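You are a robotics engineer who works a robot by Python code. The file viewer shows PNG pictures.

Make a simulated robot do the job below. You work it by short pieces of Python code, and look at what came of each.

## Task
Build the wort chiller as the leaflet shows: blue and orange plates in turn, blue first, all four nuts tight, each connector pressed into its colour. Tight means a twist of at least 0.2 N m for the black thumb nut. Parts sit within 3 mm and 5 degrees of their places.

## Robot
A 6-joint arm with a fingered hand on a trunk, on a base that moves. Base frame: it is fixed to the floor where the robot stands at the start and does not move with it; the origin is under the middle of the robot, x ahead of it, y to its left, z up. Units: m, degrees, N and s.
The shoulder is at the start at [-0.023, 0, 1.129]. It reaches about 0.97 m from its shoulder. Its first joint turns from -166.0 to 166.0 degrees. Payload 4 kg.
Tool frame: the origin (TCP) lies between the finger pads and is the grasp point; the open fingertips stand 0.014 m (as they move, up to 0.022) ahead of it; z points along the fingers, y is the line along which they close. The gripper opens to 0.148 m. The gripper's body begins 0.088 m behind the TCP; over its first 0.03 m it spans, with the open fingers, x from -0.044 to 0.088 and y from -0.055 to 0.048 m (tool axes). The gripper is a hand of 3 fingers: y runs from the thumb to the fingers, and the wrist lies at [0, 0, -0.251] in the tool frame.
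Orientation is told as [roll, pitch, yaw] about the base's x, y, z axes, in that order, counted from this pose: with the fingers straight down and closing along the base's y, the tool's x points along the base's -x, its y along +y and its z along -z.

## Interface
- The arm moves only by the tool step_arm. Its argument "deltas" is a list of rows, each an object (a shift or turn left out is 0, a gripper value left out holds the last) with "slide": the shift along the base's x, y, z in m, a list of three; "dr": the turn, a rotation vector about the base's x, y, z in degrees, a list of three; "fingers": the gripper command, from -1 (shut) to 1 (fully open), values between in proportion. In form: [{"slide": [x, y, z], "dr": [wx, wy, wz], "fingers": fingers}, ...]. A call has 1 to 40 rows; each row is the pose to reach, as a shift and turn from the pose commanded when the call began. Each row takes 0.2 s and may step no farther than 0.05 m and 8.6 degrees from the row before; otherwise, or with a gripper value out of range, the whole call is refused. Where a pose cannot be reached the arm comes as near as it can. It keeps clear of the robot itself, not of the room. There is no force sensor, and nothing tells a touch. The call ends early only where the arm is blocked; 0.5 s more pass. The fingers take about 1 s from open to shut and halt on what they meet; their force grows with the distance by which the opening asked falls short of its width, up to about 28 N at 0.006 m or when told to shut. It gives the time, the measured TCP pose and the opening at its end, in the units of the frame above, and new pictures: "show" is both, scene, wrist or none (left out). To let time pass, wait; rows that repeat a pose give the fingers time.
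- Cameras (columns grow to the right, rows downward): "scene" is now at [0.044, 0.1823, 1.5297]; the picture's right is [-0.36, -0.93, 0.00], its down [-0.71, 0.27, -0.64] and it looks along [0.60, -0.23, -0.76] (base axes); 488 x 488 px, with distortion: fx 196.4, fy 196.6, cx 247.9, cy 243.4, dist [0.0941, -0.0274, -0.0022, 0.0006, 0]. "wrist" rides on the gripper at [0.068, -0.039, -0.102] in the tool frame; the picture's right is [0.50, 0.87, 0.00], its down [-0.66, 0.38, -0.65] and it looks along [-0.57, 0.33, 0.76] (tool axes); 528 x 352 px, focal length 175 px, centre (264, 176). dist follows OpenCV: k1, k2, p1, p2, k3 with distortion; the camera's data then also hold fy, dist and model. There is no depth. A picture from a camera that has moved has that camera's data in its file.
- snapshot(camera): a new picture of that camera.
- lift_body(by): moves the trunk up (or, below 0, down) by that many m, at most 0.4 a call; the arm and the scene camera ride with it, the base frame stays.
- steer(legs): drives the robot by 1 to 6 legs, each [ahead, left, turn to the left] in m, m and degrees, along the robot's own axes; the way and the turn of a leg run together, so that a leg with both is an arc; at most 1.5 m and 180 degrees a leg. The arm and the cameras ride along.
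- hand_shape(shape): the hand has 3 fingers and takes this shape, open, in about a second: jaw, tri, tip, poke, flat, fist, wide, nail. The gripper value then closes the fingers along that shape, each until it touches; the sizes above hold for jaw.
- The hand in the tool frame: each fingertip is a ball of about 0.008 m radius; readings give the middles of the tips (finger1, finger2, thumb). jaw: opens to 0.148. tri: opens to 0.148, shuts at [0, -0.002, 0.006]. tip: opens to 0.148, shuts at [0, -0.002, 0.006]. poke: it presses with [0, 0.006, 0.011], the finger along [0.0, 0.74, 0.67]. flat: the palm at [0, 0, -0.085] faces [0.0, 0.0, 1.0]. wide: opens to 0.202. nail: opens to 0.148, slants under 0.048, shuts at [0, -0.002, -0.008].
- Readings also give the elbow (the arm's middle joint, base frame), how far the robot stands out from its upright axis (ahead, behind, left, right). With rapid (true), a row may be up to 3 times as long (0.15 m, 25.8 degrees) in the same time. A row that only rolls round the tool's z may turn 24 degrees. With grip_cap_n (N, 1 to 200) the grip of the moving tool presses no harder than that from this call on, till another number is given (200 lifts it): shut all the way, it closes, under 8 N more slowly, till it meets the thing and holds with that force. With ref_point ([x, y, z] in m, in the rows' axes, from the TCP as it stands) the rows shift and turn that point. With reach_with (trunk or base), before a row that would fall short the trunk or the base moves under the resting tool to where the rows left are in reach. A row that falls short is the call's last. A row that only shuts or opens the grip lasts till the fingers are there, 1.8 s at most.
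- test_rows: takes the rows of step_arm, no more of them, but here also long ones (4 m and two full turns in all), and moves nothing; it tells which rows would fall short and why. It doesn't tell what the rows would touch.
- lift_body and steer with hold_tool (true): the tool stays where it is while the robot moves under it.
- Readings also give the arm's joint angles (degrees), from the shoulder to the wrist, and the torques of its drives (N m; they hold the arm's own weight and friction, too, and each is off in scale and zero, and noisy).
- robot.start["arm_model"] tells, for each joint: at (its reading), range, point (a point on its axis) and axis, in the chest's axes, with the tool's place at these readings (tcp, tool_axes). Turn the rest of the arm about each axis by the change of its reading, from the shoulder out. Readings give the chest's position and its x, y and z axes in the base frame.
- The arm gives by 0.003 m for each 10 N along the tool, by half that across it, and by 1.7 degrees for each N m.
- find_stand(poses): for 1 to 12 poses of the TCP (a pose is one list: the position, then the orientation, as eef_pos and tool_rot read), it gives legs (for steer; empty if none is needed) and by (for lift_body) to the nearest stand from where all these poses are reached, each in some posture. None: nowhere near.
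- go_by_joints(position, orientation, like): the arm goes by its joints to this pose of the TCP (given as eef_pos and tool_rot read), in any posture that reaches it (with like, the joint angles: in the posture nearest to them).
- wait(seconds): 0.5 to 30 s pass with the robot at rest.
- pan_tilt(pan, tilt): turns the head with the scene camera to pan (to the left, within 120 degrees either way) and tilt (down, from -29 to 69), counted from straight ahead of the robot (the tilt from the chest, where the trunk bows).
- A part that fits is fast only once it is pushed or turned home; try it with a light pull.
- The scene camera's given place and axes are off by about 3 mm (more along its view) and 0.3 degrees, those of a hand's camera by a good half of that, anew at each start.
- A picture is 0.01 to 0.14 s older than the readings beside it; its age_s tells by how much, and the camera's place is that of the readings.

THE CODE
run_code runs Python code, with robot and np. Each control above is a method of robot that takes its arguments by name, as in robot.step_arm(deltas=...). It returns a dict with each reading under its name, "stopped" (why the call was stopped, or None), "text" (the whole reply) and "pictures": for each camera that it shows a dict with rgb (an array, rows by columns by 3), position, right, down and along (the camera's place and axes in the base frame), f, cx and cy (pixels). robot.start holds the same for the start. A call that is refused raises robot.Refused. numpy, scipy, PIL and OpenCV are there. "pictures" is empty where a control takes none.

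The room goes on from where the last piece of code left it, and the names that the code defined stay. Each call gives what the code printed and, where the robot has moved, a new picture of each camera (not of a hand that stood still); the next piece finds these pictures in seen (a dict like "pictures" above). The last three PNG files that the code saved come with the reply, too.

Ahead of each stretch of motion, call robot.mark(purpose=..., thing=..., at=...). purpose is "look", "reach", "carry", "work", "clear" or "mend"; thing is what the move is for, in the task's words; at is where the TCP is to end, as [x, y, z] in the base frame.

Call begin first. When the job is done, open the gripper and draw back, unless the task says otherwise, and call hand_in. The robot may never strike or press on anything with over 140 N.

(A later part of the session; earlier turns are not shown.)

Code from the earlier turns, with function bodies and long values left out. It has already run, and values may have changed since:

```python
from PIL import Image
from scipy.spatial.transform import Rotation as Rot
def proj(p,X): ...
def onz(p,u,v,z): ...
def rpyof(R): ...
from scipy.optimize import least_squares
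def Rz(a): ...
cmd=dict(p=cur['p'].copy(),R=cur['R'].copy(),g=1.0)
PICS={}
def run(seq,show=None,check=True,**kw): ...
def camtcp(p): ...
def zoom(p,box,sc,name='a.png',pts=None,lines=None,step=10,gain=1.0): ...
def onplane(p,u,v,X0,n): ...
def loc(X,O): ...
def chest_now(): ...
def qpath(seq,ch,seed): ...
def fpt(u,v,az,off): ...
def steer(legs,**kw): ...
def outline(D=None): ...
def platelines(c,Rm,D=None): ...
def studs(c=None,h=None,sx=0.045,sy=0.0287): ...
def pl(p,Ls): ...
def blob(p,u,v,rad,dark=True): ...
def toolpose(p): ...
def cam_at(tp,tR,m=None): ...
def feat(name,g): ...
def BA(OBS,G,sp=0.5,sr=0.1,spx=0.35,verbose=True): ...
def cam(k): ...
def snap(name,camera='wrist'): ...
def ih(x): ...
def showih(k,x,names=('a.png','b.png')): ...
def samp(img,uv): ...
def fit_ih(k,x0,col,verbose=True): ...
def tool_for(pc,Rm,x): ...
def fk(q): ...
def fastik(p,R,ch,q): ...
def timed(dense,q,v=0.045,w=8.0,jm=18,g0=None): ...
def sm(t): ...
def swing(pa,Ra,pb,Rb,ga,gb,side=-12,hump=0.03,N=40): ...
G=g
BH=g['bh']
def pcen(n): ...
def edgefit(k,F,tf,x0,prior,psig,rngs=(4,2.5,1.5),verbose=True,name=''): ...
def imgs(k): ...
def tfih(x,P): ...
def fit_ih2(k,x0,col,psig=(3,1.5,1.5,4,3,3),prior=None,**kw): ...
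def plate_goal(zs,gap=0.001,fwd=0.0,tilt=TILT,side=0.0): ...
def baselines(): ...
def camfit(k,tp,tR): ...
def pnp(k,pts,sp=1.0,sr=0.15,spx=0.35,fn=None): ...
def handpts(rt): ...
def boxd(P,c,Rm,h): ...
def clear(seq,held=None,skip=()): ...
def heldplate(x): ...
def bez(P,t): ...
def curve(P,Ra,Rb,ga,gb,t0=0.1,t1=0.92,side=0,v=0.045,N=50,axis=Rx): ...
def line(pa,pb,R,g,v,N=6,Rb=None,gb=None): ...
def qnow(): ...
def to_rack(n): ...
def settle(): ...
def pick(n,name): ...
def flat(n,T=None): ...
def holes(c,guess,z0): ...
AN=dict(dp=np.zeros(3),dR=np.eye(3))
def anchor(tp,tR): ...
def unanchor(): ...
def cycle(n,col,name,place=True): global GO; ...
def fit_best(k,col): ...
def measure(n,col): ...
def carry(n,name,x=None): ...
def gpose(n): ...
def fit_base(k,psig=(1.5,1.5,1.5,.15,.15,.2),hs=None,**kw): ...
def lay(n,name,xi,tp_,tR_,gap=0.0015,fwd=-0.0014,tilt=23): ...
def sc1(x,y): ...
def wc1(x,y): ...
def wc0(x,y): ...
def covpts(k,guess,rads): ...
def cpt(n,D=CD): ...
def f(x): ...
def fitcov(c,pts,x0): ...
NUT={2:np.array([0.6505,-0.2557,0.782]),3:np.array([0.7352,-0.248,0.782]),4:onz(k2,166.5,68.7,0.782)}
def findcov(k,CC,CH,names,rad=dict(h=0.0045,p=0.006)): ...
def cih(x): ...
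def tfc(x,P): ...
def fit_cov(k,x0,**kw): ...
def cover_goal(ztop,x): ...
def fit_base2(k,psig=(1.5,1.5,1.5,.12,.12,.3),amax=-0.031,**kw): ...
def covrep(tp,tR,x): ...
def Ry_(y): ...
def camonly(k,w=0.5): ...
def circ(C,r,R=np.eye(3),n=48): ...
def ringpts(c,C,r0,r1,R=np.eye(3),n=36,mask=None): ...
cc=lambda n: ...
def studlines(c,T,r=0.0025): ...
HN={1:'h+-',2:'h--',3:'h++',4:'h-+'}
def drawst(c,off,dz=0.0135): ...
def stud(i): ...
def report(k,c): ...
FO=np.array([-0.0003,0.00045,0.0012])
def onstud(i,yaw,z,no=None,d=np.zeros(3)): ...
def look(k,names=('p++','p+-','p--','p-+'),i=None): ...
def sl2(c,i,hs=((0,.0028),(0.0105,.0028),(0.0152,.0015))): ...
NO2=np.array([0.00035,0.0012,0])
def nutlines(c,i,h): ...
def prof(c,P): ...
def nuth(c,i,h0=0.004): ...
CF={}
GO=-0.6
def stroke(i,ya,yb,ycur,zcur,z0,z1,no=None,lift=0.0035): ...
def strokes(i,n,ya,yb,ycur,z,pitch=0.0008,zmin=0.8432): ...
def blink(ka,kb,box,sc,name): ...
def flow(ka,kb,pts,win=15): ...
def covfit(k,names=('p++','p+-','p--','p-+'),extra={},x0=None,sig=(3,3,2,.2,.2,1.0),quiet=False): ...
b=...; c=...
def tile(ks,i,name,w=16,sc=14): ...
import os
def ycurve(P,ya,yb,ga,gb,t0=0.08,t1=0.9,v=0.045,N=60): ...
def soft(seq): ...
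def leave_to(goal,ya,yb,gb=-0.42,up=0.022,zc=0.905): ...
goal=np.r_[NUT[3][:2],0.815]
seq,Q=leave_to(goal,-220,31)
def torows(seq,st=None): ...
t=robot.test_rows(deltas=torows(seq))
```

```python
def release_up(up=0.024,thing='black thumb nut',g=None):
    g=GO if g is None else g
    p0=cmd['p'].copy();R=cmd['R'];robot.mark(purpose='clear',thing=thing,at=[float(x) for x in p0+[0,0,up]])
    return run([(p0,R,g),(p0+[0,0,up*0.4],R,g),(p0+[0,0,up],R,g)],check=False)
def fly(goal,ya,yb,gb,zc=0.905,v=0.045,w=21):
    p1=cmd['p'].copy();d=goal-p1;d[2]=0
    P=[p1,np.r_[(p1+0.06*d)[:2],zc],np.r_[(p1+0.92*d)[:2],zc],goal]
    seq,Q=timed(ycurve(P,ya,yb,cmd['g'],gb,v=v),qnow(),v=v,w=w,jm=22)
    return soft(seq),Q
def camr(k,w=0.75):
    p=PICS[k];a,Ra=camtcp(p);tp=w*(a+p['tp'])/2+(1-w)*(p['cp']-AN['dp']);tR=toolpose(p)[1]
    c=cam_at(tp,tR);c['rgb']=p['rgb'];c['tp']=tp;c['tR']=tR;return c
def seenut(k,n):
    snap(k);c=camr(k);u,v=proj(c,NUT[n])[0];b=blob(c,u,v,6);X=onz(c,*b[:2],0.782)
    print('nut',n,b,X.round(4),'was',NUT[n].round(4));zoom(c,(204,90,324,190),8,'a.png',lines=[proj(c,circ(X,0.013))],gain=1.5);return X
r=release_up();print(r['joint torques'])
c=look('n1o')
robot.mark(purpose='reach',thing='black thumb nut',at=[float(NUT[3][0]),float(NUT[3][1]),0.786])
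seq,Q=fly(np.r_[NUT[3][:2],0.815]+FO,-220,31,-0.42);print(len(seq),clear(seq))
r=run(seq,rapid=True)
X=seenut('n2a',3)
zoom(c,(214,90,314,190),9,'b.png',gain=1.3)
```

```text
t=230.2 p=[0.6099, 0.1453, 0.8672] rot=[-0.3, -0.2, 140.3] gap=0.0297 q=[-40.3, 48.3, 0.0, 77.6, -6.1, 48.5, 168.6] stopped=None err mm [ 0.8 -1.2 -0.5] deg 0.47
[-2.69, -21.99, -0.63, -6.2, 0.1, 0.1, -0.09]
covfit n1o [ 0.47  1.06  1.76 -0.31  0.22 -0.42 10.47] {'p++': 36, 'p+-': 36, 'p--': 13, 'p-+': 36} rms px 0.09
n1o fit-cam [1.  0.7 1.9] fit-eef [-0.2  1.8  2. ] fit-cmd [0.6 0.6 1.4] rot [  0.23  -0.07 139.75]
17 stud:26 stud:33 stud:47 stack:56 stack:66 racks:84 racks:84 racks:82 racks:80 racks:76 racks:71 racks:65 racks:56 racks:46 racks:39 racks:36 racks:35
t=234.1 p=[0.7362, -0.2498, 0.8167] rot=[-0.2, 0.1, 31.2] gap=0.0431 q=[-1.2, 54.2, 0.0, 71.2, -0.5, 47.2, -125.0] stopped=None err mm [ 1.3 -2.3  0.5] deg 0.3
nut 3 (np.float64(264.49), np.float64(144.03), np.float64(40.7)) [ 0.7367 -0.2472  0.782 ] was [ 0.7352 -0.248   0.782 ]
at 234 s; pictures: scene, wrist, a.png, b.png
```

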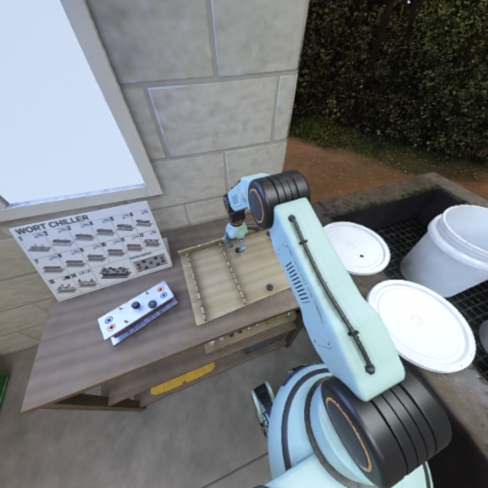

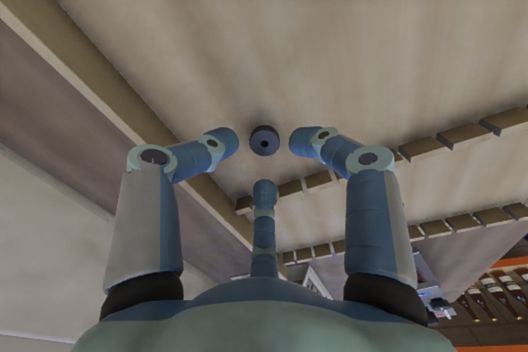

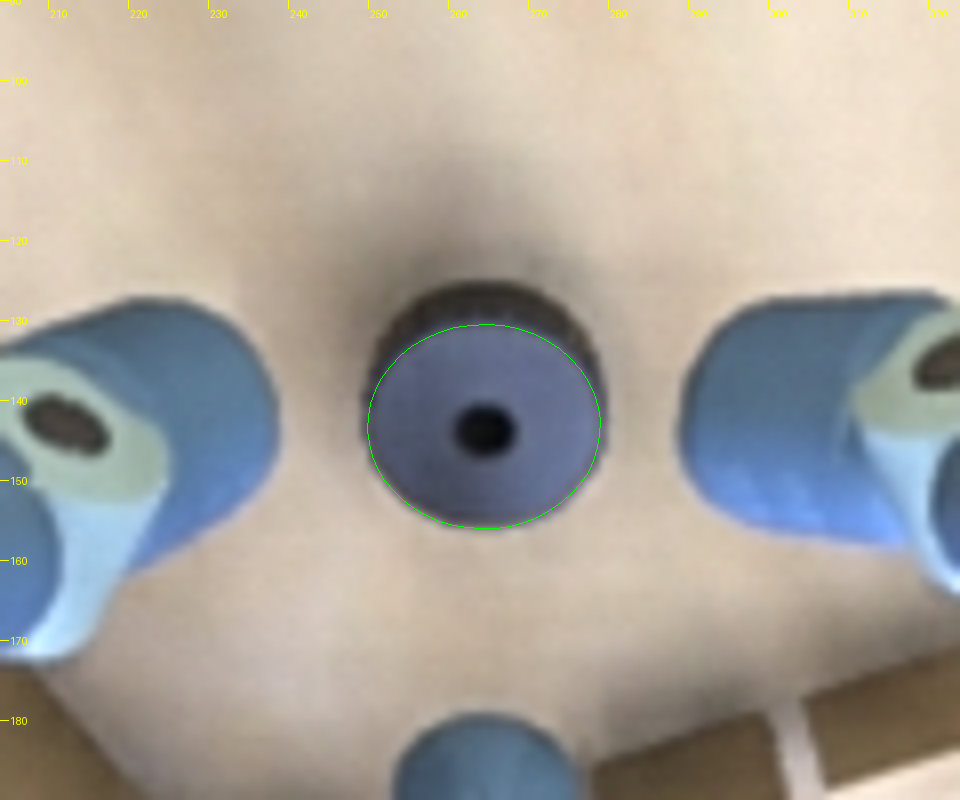

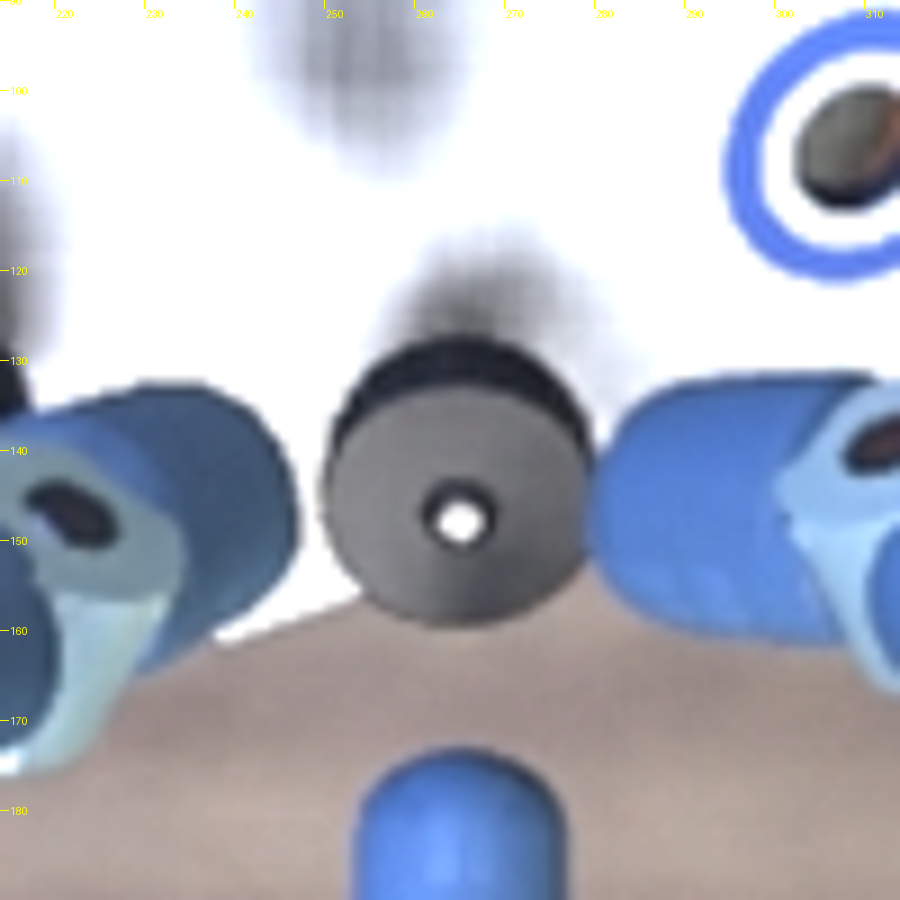

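```python
for k in('n1l','n1m','n1n','n1o'):
    c=CF[k]=covfit(k,sig=(3,3,3,1,1,1));report(k,c)
    T=stud(1)+[0,0,0.0135];b=blob(c,*proj(c,T)[0],3.2,dark=False);print('  t1',b,((onz(c,*b[:2],T[2])-T)*1000).round(2),nuth(c,1,0.002))
tile(['n1l','n1n','n1o'],3,'a.png');tile(['n1l','n1n','n1o'],4,'b.png');os.remove('t.png')
Image.fromarray(PICS['n1o']['rgb']).resize((1056,704),Image.BICUBIC).save('c.png')
```

```text
covfit n1l [-0.3   0.22  0.26  0.16  0.06  0.02 10.49] {'p++': 36, 'p+-': 28, 'p--': 26, 'p-+': 36} rms px 0.07
n1l fit-cam [0.2 0.3 0.5] fit-eef [-0.6 -0.1  0.6] fit-cmd [-0.5  0.4 -0.3] rot [ -0.15  -0.11 140.12]
  t1 (np.float64(265.44), np.float64(162.38), np.float64(13.8)) [-0.45  0.18  0.  ] (np.float64(2.97), np.float64(0.2), array([-0.14,  0.5 ]))
covfit n1m [-0.21  0.78  0.84 -0.07  0.62 -0.49 10.49] {'p++': 36, 'p+-': 29, 'p--': 30, 'p-+': 36} rms px 0.07
n1m fit-cam [0.4 0.4 1.1] fit-eef [-1.4  1.5  0.7] fit-cmd [0.4 0.4 0.6] rot [  0.31  -0.52 139.71]
  t1 (np.float64(265.05), np.float64(164.41), np.float64(17.8)) [-1.34  0.78  0.  ] (np.float64(1.93), np.float64(0.17), array([-0.7 ,  1.54]))
covfit n1n [ 0.1   0.86  1.98 -0.31  1.13 -0.51 10.5 ] {'p++': 36, 'p+-': 28, 'p--': 26, 'p-+': 36} rms px 0.08
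n1n fit-cam [0.2 1.  2.3] fit-eef [0.3 1.7 2.3] fit-cmd [-0.3 -0.1  1.4] rot [  0.85  -0.79 139.61]
  t1 (np.float64(264.11), np.float64(164.44), np.float64(21.0)) [-1.89  0.96  0.  ] (np.float64(0.98), np.float64(0.11), array([-0.79,  2.13]))
covfit n1o [ 0.62  1.09  1.89 -0.35  0.41 -0.42 10.48] {'p++': 36, 'p+-': 36, 'p--': 13, 'p-+': 36} rms px 0.08
n1o fit-cam [1.1 0.8 2. ] fit-eef [-0.   1.8  2.1] fit-cmd [0.8 0.7 1.5] rot [  0.38  -0.19 139.76]
  t1 (np.float64(265.17), np.float64(148.06), np.float64(16.6)) [-1.56  0.86  0.  ] (np.float64(1.19), np.float64(0.12), array([-0.67,  1.68]))
at 234 s; pictures: a.png, b.png, c.png
```

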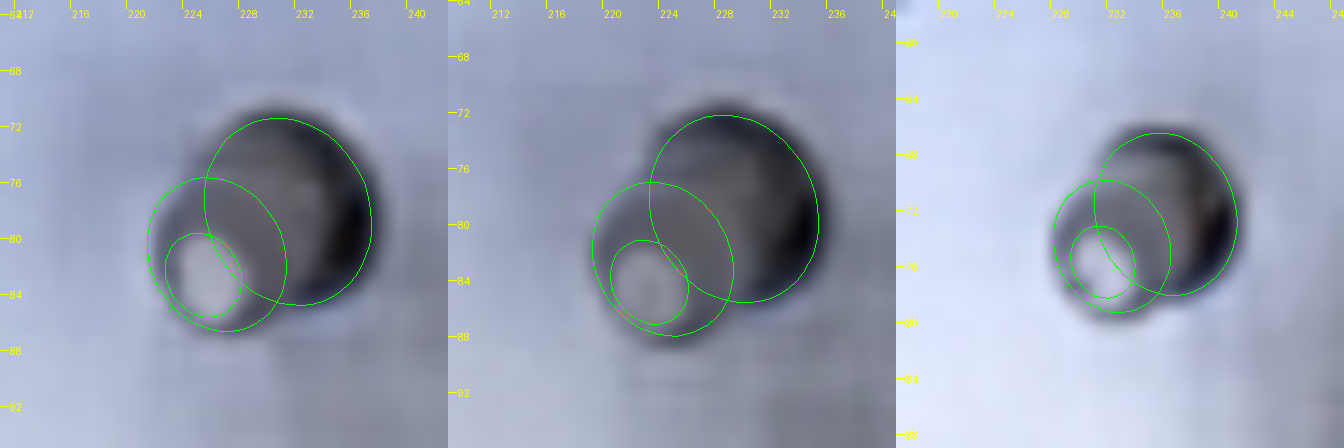

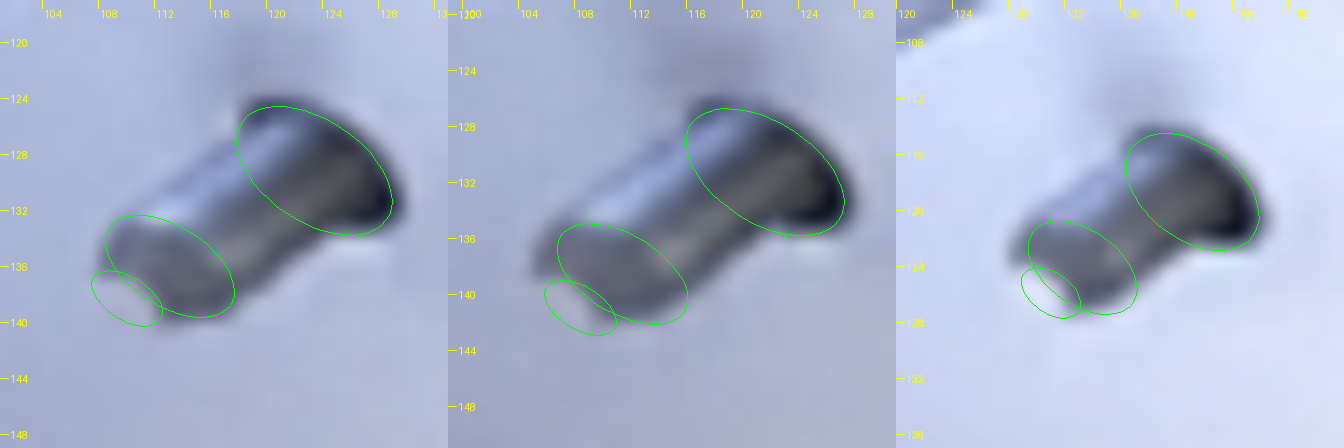

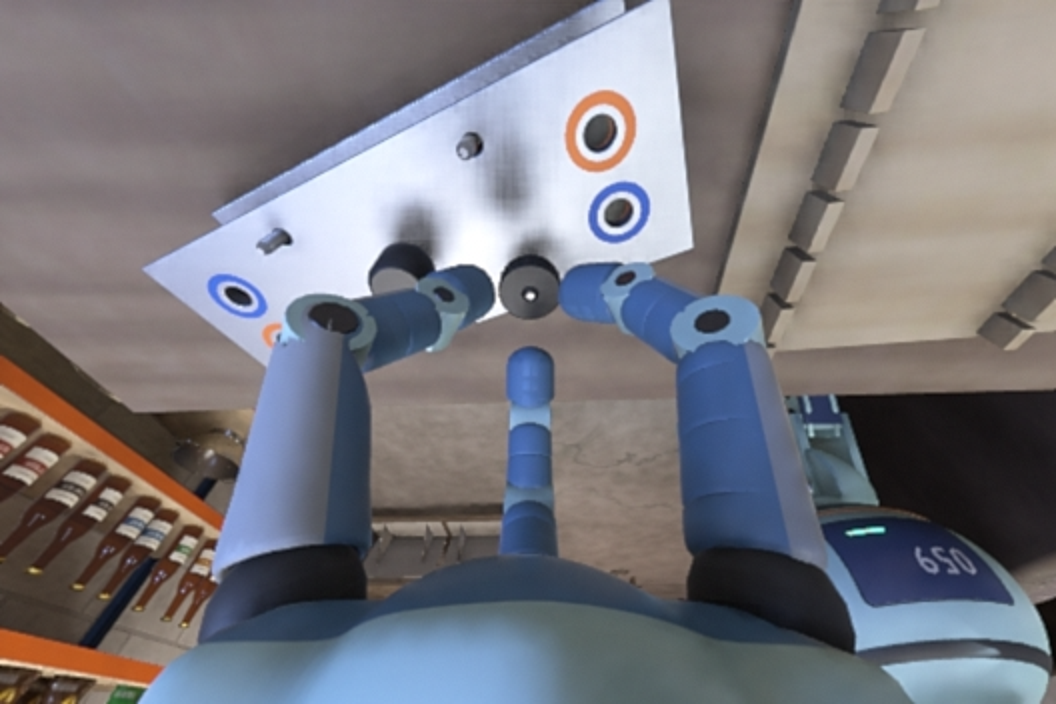

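```python
STUD={i:stud(i).copy() for i in HN}
def stud(i):return STUD[i]
def pick(X,z=0.7852):
    p0=cmd['p'].copy();R=cmd['R'];pg=np.r_[X[:2],z]-R@np.array([0.0002,0.0008,0])+FO
    seq=[(p0+(pg-p0)*t,R,g) for t,g in((0.3,-0.43),(0.62,-0.45),(0.87,-0.48),(1,-0.5))]+[(pg,R,-0.5),(pg,R,-1.0)]
    r=run(seq,grip_cap_n=12);print(r['fingertips'],r['joint torques']);return r
def carry(i,ya,yb,z=0.883,zc=0.905):
    p0=cmd['p'].copy();R=cmd['R'];goal=onstud(i,yb,z)[0];robot.mark(purpose='carry',thing='black thumb nut',at=[float(goal[0]),float(goal[1]),0.848])
    p1=p0+[0,0,0.022];d=goal-p1;d[2]=0
    P=[p1,np.r_[(p1+0.02*d)[:2],zc-0.01],np.r_[(p1+0.7*d)[:2],zc+0.008],goal]
    dense=[(p0,R,-1,0.01)]+line(p0,p1,R,-1,0.011)+ycurve(P,ya,yb,-1,-1,v=0.043)
    seq,Q=timed(dense,qnow(),v=0.045,w=8,jm=18);seq=soft(seq)
    print(len(seq),Q[-1].round(1),clear([(p,R,-0.68) for p,R,g in seq]));return seq
r=pick(np.array([0.7361,-0.2476]))
c=snap('n2b');b=blob(c,265.4,161.8,7);print(b,c['tp'])
zoom(c,(234,125,298,189),14,'a.png',gain=1.6)
if 0.019<r['finger_gap']<0.025:
    seq=carry(4,31,76);print([(round(float(p[1]),3),round(float(p[2]),3)) for p,R,g in seq])
```

```text
t=236.3 p=[0.7364, -0.2493, 0.7868] rot=[-0.2, 0.1, 31.2] gap=0.0223 q=[-1.3, 57.5, 0.0, 69.8, -0.5, 45.2, -124.9] stopped=None err mm [ 0.  -1.6  0.4] deg 0.3
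[[0.018, 0.0096, 0.0047], [-0.0147, 0.0081, 0.0054], [0.0001, -0.0177, 0.0047]] [-1.12, -23.56, -0.73, -5.93, 0.05, 0.03, -0.05]
(np.float64(265.63), np.float64(161.79), np.float64(50.2)) [ 0.7365 -0.2484  0.7866]
17 [ -45.5   65.1   40.2   -5.6   69.5 -124. ] table:15 table:26 racks:42 racks:45 racks:59 racks:69 racks:77 racks:82 racks:86 stack:79 stack:63 stud:48 stud:39 stud:42 stud:30 stud:30 stud:31
[(-0.248, 0.792), (-0.248, 0.803), (-0.241, 0.826), (-0.21, 0.851), (-0.172, 0.866), (-0.133, 0.876), (-0.093, 0.884), (-0.053, 0.889), (-0.013, 0.893), (0.027, 0.895), (0.068, 0.896), (0.108, 0.896), (0.148, 0.895), (0.189, 0.891), (0.229, 0.886), (0.242, 0.884), (0.247, 0.883)]
at 236 s; pictures: scene, wrist, a.png
```

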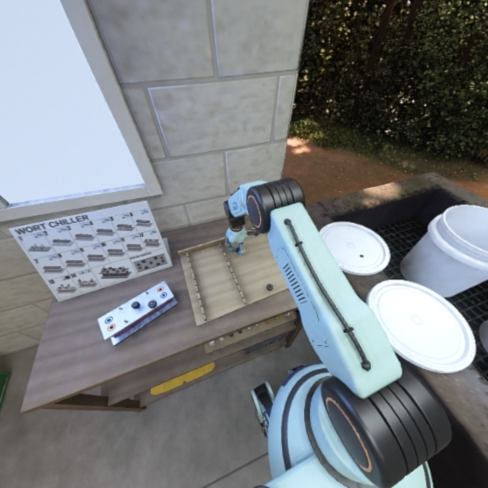

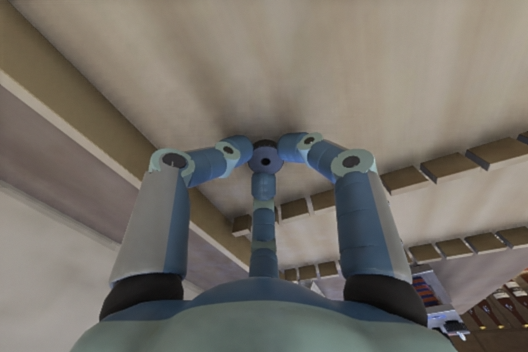

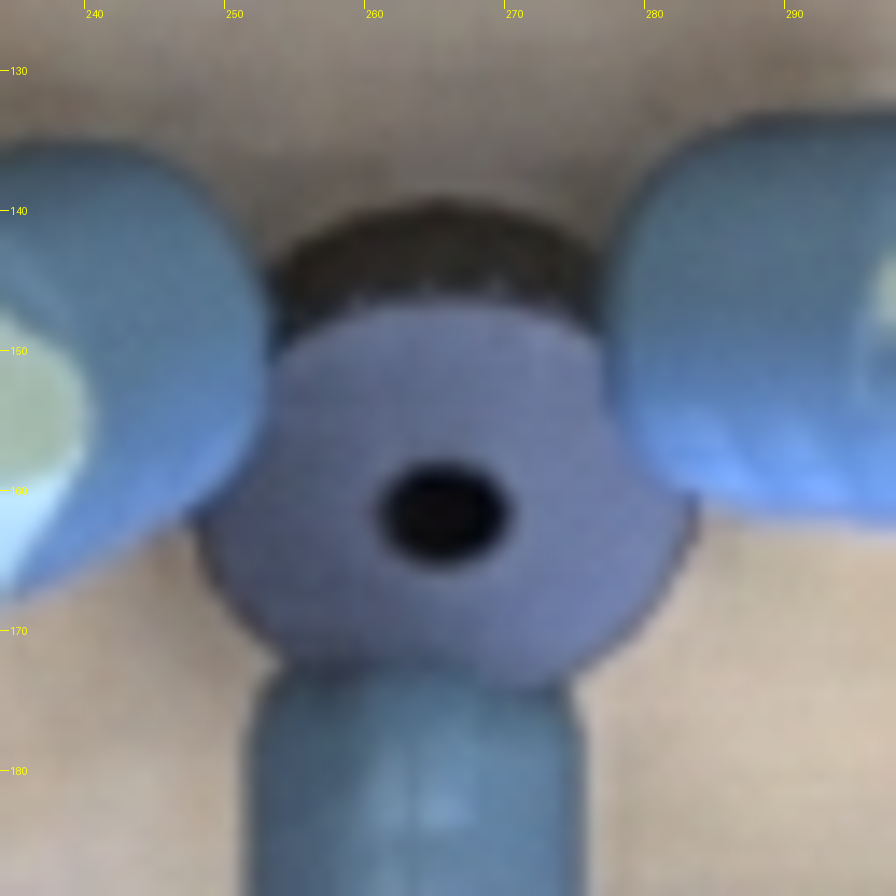

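```python
r=run(seq);print(r['fingertips'])
snap('n2c');c=CF['n2c']=covfit('n2c',sig=(3,3,3,1,1,1));report('n2c',c)
L=[]
for i in HN:L+=sl2(c,i,((0.0103,.0028),(0.0135,.0015)))+[proj(c,circ(cc(HN[i]),0.00365))]
zoom(c,(244,118,284,170),20,'a.png',lines=L,step=4)
zoom(c,(130,0,400,240),4,'b.png',lines=L,step=20)
print(blob(c,265.6,161.8,7))
```

```text
t=240.2 p=[0.6488, 0.2467, 0.8818] rot=[-0.1, 0.1, 75.8] gap=0.0225 q=[-45.4, 65.0, 0.0, 40.6, -5.7, 69.4, -124.0] stopped=None err mm [ 0.5 -0.  -1.2] deg 0.24
[[0.018, 0.0096, 0.0047], [-0.0149, 0.0086, 0.0063], [0.0001, -0.0177, 0.0047]]
covfit n2c [ 1.54 -0.22  0.98 -0.08  0.8  -0.64 10.37] {'p--': 21, 'p-+': 12} rms px 0.07
n2c fit-cam [0.6 0.2 1.5] fit-eef [ 1.7 -0.4  1.3] fit-cmd [ 2.3 -0.4  0.1] rot [ 0.74  0.32 75.21]
(np.float64(265.89), np.float64(161.88), np.float64(48.8))
at 240 s; pictures: scene, wrist, a.png, b.png
```

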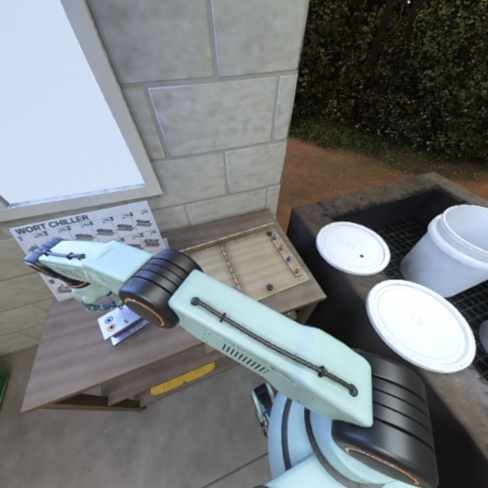

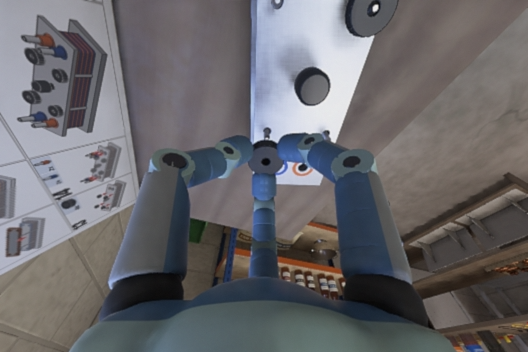

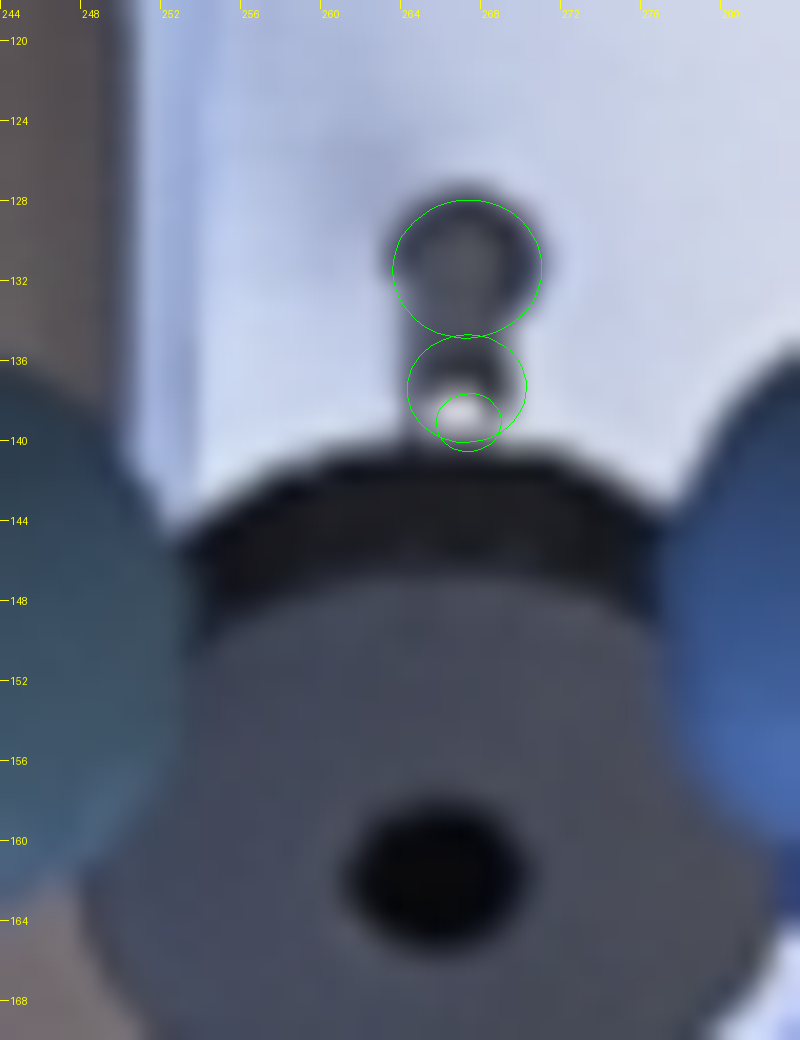

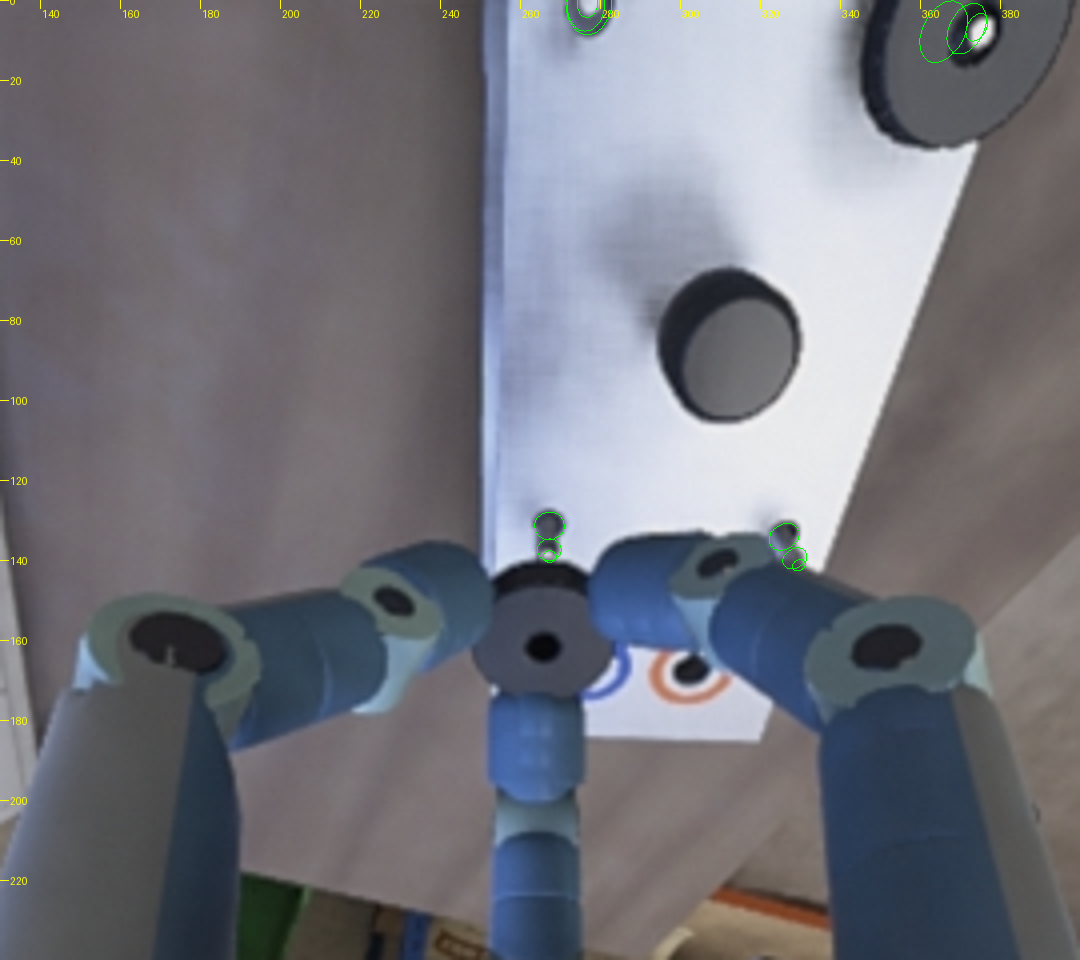

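```python
zoom(c,(356,0,396,24),24,'a.png',step=4);zoom(c,(316,124,344,150),24,'b.png',step=4);zoom(c,(262,0,292,16),24,'c.png',step=4)
print(blob(c,375,8,4,dark=False),blob(c,266.8,138.7,2,dark=False))
def tipfit(k,obs,sig=(2,2,1.0,.12,.12,.25),w=None):
    p=PICS[k];a,Ra=camtcp(p);tp=((a+p['tp'])/2+FO)*0.7+0.3*p['cp'];tR=toolpose(p)[1]
    Xs=np.array([stud(i)+[0,0,0.0135] for i in obs]);U=np.array(list(obs.values()))
    def pose(x):return tp+x[:3]/1000,Rot.from_rotvec(x[3:],degrees=True).as_matrix()@tR
    f=lambda x:np.r_[((proj(cam_at(*pose(x)),Xs)-U)/0.4).ravel(),x/np.array(sig)]
    r=least_squares(f,np.zeros(6),loss='soft_l1',f_scale=2);c=cam_at(*pose(r.x));c['rgb']=p['rgb'];c['tp'],c['tR']=pose(r.x)
    print('tipfit',r.x.round(2),(r.fun[:-6]*0.4).round(1));report(k,c);return c
c2=tipfit('n2c',{4:(266.8,138.8),1:(375.0,7.8)});print(proj(c2,np.array([stud(i)+[0,0,0.0135] for i in HN])))
```

```text
(np.float64(375.47), np.float64(8.21), np.float64(31.9)) (np.float64(268.78), np.float64(137.95), np.float64(19.2))
tipfit [ 0.46 -0.44  0.27 -0.   -0.    0.02] [-0.   0.1  0.  -0. ]
n2c fit-cam [-0.7  0.3  1.6] fit-eef [ 0.5 -0.3  1.4] fit-cmd [ 1.  -0.3  0.2] rot [-0.02  0.04 75.86]
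[[375.0143   7.7725]
 [329.1434 142.1096]
 [277.56     0.2001]
 [266.766  138.8531]]
at 240 s; pictures: a.png, b.png, c.png
```

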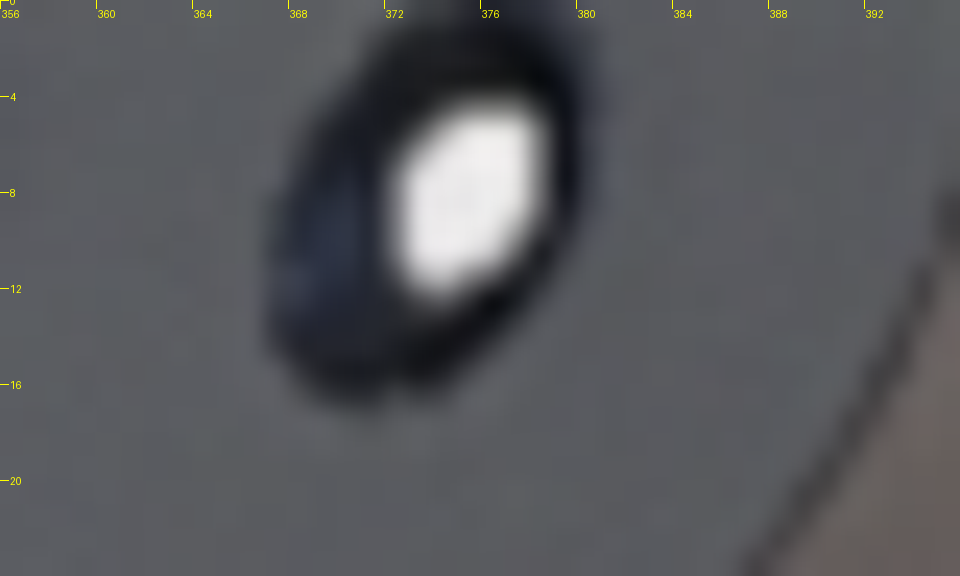

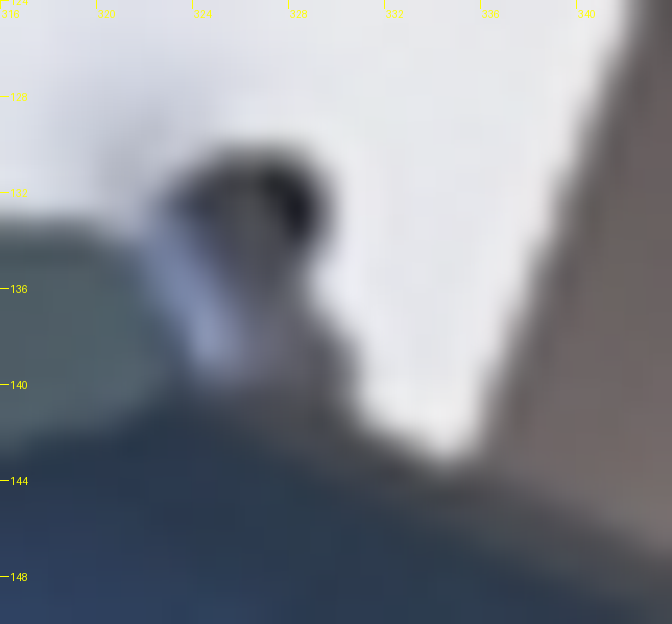

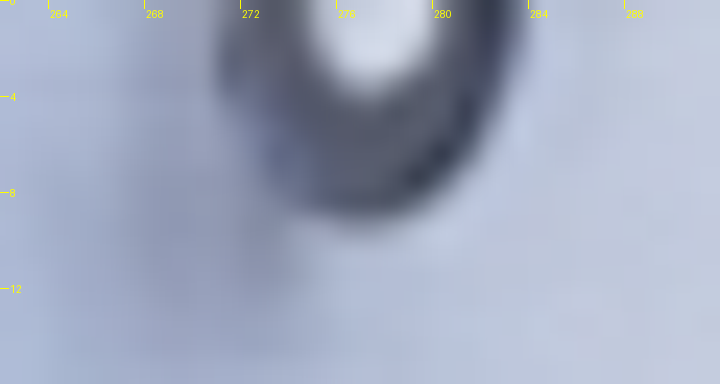

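```python
STUD[4]=STUD[4]+np.array([-0.0004,0.0001,0])
NO=np.array([0.00045,0.0017,0])
def lower(i,y,zs=(0.875,0.866,0.859,0.8545,0.851,0.8485,0.8472)):
    r=run([(*onstud(i,y,z),-1.0) for z in zs]);print(r['fingertips'],r['joint torques']);return r
def turn(i,ya,yb,z0,z1,no=None):
    n=int(np.ceil(abs(yb-ya)/25.0));w=np.ones(n)
    if n>2:w[0]=w[-1]=min(1,max(0.6,(abs(yb-ya)/25.0-(n-2))/2))
    return [(*onstud(i,ya+(yb-ya)*t,z0+(z1-z0)*t,NO2 if no is None else no),-1.0) for t in np.cumsum(w)/w.sum()]
def look2(k,i,h0=0.003,draw=True):
    snap(k);c=CF[k]=covfit(k,sig=(3,3,3,1,1,1));report(k,c)
    try:print('  nuth',nuth(c,i,h0))
    except Exception as e:print(e)
    if draw:zoom(c,(234,125,298,189),12,'a.png',gain=1.3)
    return c
r=lower(4,75);c=look2('n2d',4,0.004)
```

```text
t=242.0 p=[0.6479, 0.2468, 0.8461] rot=[0.2, 0.1, 75.0] gap=0.0224 q=[-45.2, 68.0, 0.0, 40.3, -5.7, 66.7, -123.1] stopped=None err mm [ 0.3  0.  -1.1] deg 0.22
[[0.018, 0.0096, 0.0047], [-0.0149, 0.0086, 0.0063], [-0.0009, -0.0169, 0.0042]] [-1.65, -26.86, -0.72, -7.44, -0.49, -0.1, -0.09]
covfit n2d [ 1.4   0.66  0.74 -0.53  0.57 -0.88 10.39] {'p--': 36, 'p-+': 21} rms px 0.05
n2d fit-cam [2.1 1.1 0.6] fit-eef [0.9 0.4 1.4] fit-cmd [1.2 0.5 0.3] rot [ 0.5   0.74 74.11]
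  nuth (np.float64(4.16), np.float64(0.2), array([-0.93,  0.55]))
at 242 s; pictures: scene, wrist, a.png
```

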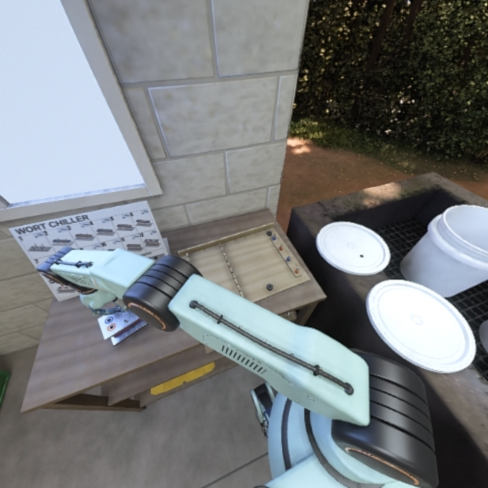

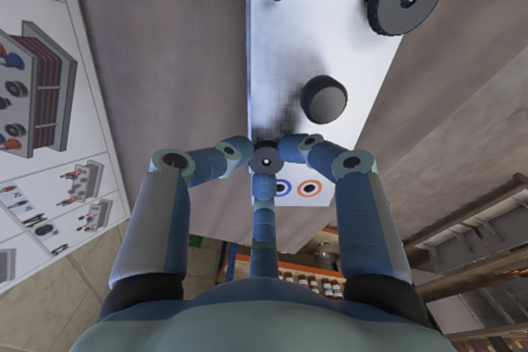

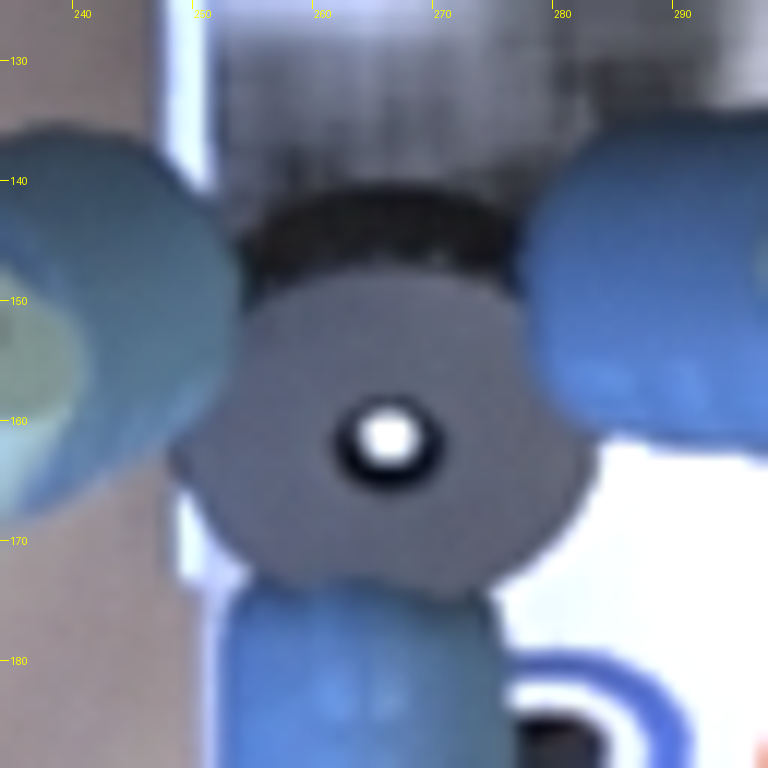

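```python
robot.mark(purpose='work',thing='black thumb nut',at=[float(STUD[4][0]),float(STUD[4][1]),0.844])
ya,yb=75,-116
seq=turn(4,ya,yb,0.847,0.8463)
seq+=stroke(4,ya,yb,yb,0.8463,0.8461,0.8456)
print(len(seq));r=run(seq,check=False,rapid=True);print(r['fingertips'],r['joint torques']);c=look2('n2e',4,0.003)
```

```text
26
t=248.4 p=[0.6441, 0.2451, 0.8448] rot=[0.0, -0.2, -116.0] gap=0.0241 q=[-45.4, 67.3, 0.0, 42.2, -5.9, 65.6, 68.5] stopped=None err mm [-0.5 -1.9 -0.8] deg 0.2
[[0.018, 0.0096, 0.0047], [-0.0156, 0.0093, 0.0045], [-0.0009, -0.0169, 0.0042]] [-5.23, -26.97, -0.76, -8.12, 0.57, -0.51, -0.01]
covfit n2e [ 0.75  1.39 -0.24 -0.86  1.14 -0.64 10.47] {'p++': 4, 'p+-': 23, 'p--': 36, 'p-+': 36} rms px 0.07
n2e fit-cam [1.1 2.3 0.1] fit-eef [ 0.8  1.9 -0. ] fit-cmd [ 0.3  0.  -0.8] rot [  -0.66   -1.38 -116.73]
  nuth (np.float64(2.85), np.float64(0.31), array([ 1.32, -0.13]))
at 248 s; pictures: scene, wrist, a.png
```

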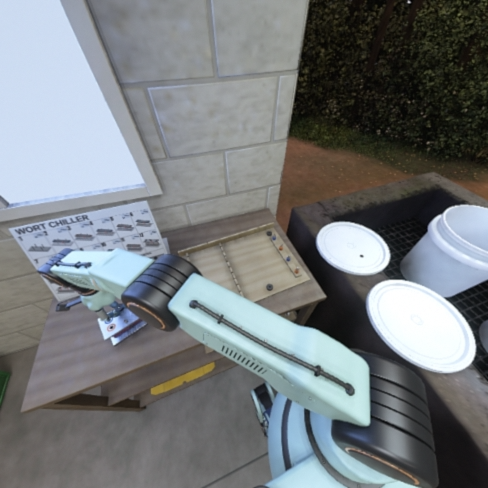

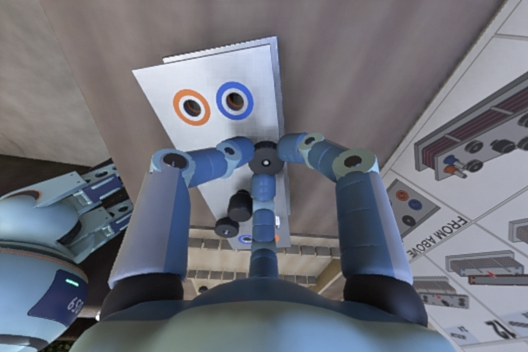

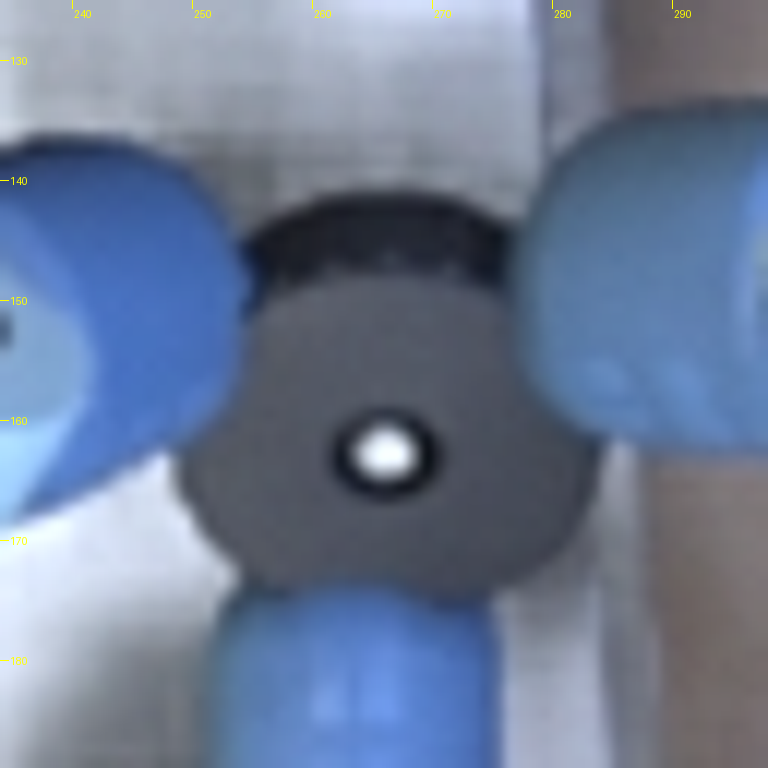

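```python
print(G)
def basebox(c):
    bw,bl=0.0475,0.1145
    Cc=np.r_[np.mean([STUD[i] for i in STUD],0)[:2],0.7765]
    P=np.array([Cc+Rz(BH)@np.array([a*bw,b*bl,0]) for a,b in((1,1),(1,-1),(-1,-1),(-1,1),(1,1))])
    return [proj(c,np.linspace(P[j],P[j+1],8)) for j in range(4)]
def covbox(c):
    P=np.array([cc(n) for n in('c++','c+-','c--','c-+','c++')]);return [proj(c,np.linspace(P[j],P[j+1],8)) for j in range(4)]
def rcam(k):
    p=PICS[k];a,Ra=camtcp(p);tp=((a+p['tp'])/2+FO);tR=toolpose(p)[1];c=cam_at(tp,tR);c['rgb']=p['rgb'];c['tp']=tp;c['tR']=tR;return c
c=rcam('n2e');L=basebox(c)+covbox(c)+[proj(c,circ(stud(i)+[0,0,0.0135],0.0015)) for i in HN]
zoom(c,(120,20,320,260),4,'a.png',lines=L,step=20)
c=CF['n2e'];L=basebox(c)+covbox(c)+[proj(c,circ(stud(i)+[0,0,0.0135],0.0015)) for i in HN]
zoom(c,(120,20,320,260),4,'b.png',lines=L,step=20)
zoom(c,(200,180,300,260),10,'c.png',gain=1.4)
```

```text
{'bx': np.float64(628.0132680044677), 'by': np.float64(195.79240383602857), 'bz': np.float64(773.9508824492176), 'bh': np.float64(12.315017657484312), 'bw': np.float64(47.71517695076611), 'bl': np.float64(114.70699985940786), 'sx': np.float64(45.381461364034756), 'sy': np.float64(29.243977612118005), 'sh': np.float64(66.97492064218545), 'rx': np.float64(630.8660828264753), 'ry': np.float64(-91.63034529241048), 'rz': np.float64(811.9873304464478), 'rh': np.float64(-3.806150986040235), 'rp': np.float64(32.03416614582127), 'hx': np.float64(87.8803087674747), 'dn1': np.float64(9.128543196930171e-22), 'dl1': np.float64(-1.2021890457705483e-20), 'dn2': np.float64(6.835023720404632e-21), 'dl2': np.float64(2.5885518307949123e-21), 'dn3': np.float64(0.11918468713760193), 'dl3': np.float64(0.0003097461459899822), 'dn4': np.float64(-0.05206817898254259), 'dl4': np.float64(0.04865303825416288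), 'dn5': np.float64(-0.08906646921739254), 'dl5': np.float64(-0.024793378203502733), 'dn6': np.float64(0.007392702799548878), 'dl6': np.float64(-0.007854701594100637), 'dn7': np.float64(0.0497386493130819), 'dl7': np.float64(-0.002529247056184377), 'dn8': np.float64(-0.16024284652106038), 'dl8': np.float64(0.15174084288716366), 'dn9': np.float64(0.06511329328203184), 'dl9': np.float64(-0.07829779774797266), 'dn10': np.float64(0.0579288902026309), 'dl10': np.float64(-0.0853469326760965)}
at 248 s; pictures: a.png, b.png, c.png
```

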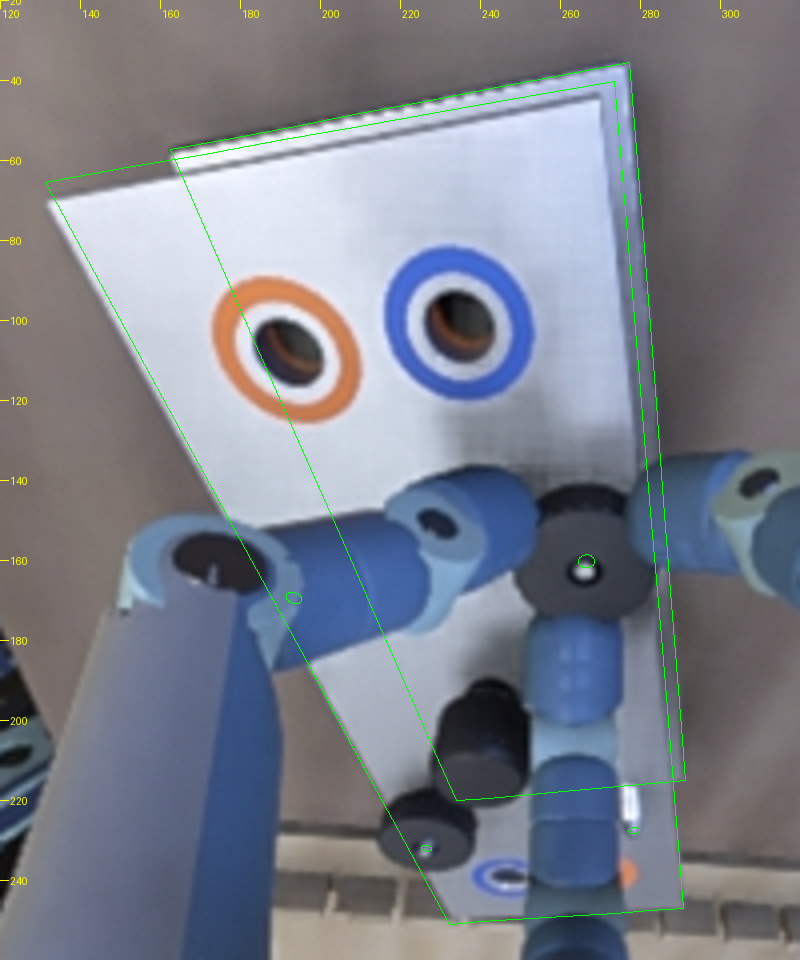

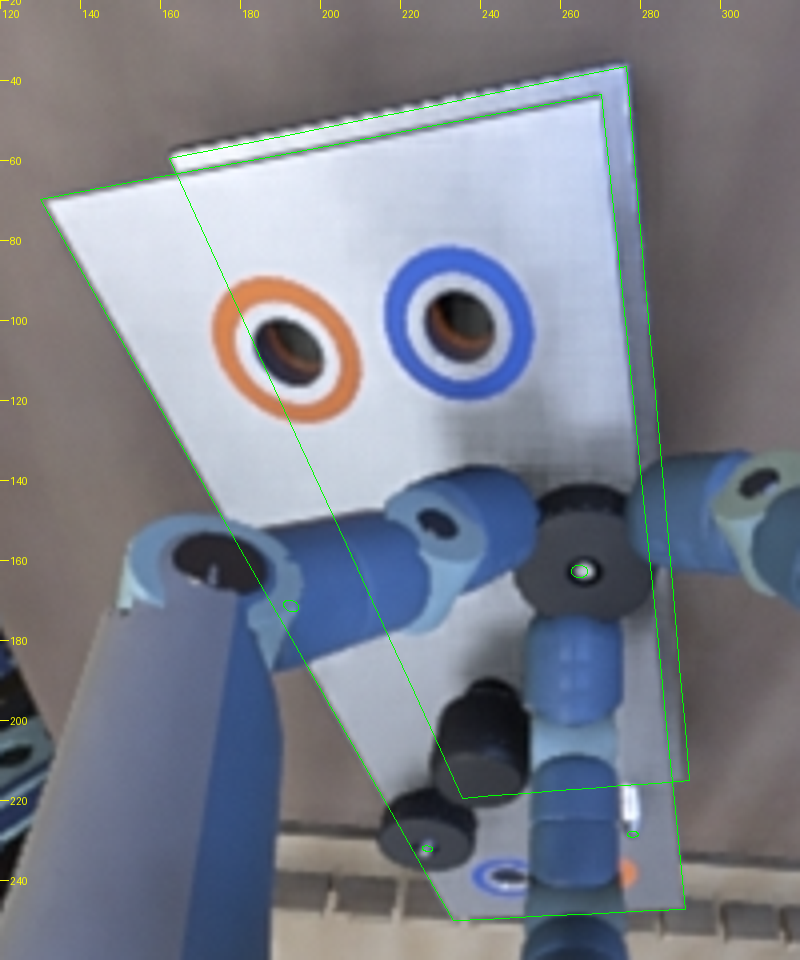

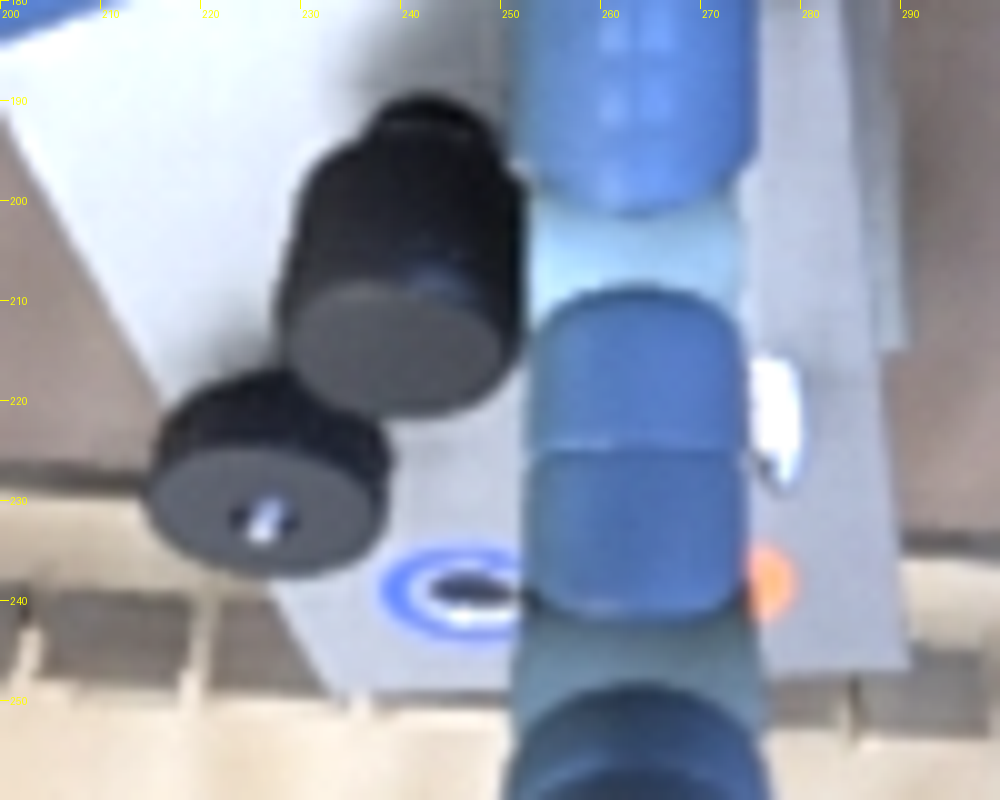

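```python
seq=strokes(4,2,ya,yb,yb,0.8456,pitch=0.001)
r=run(seq,check=False,rapid=True);print(r['fingertips'],r['joint torques']);c=look2('n2f',4,0.002)
```

```text
t=257.5 p=[0.6462, 0.245, 0.844] rot=[-0.1, -0.2, -116.2] gap=0.0266 q=[-45.3, 67.7, 0.0, 41.4, -5.8, 65.9, 68.4] stopped=None err mm [ 1.6 -2.  -0.5] deg 0.3
[[0.0164, 0.0099, 0.0049], [-0.0147, 0.0093, 0.0048], [-0.0004, -0.0178, 0.0041]] [-5.64, -27.31, -0.52, -7.6, 0.83, -0.29, 0.0]
covfit n2f [ 0.28  1.07  0.49 -0.7   0.87 -0.62 10.48] {'p++': 5, 'p+-': 21, 'p--': 36, 'p-+': 36} rms px 0.06
n2f fit-cam [-0.3  1.5  1.2] fit-eef [-0.2  1.8  0.4] fit-cmd [ 1.4 -0.1 -0.1] rot [  -0.5    -1.13 -116.78]
  nuth (np.float64(1.78), np.float64(0.27), array([1.28, 0.41]))
at 257 s; pictures: scene, wrist, a.png
```

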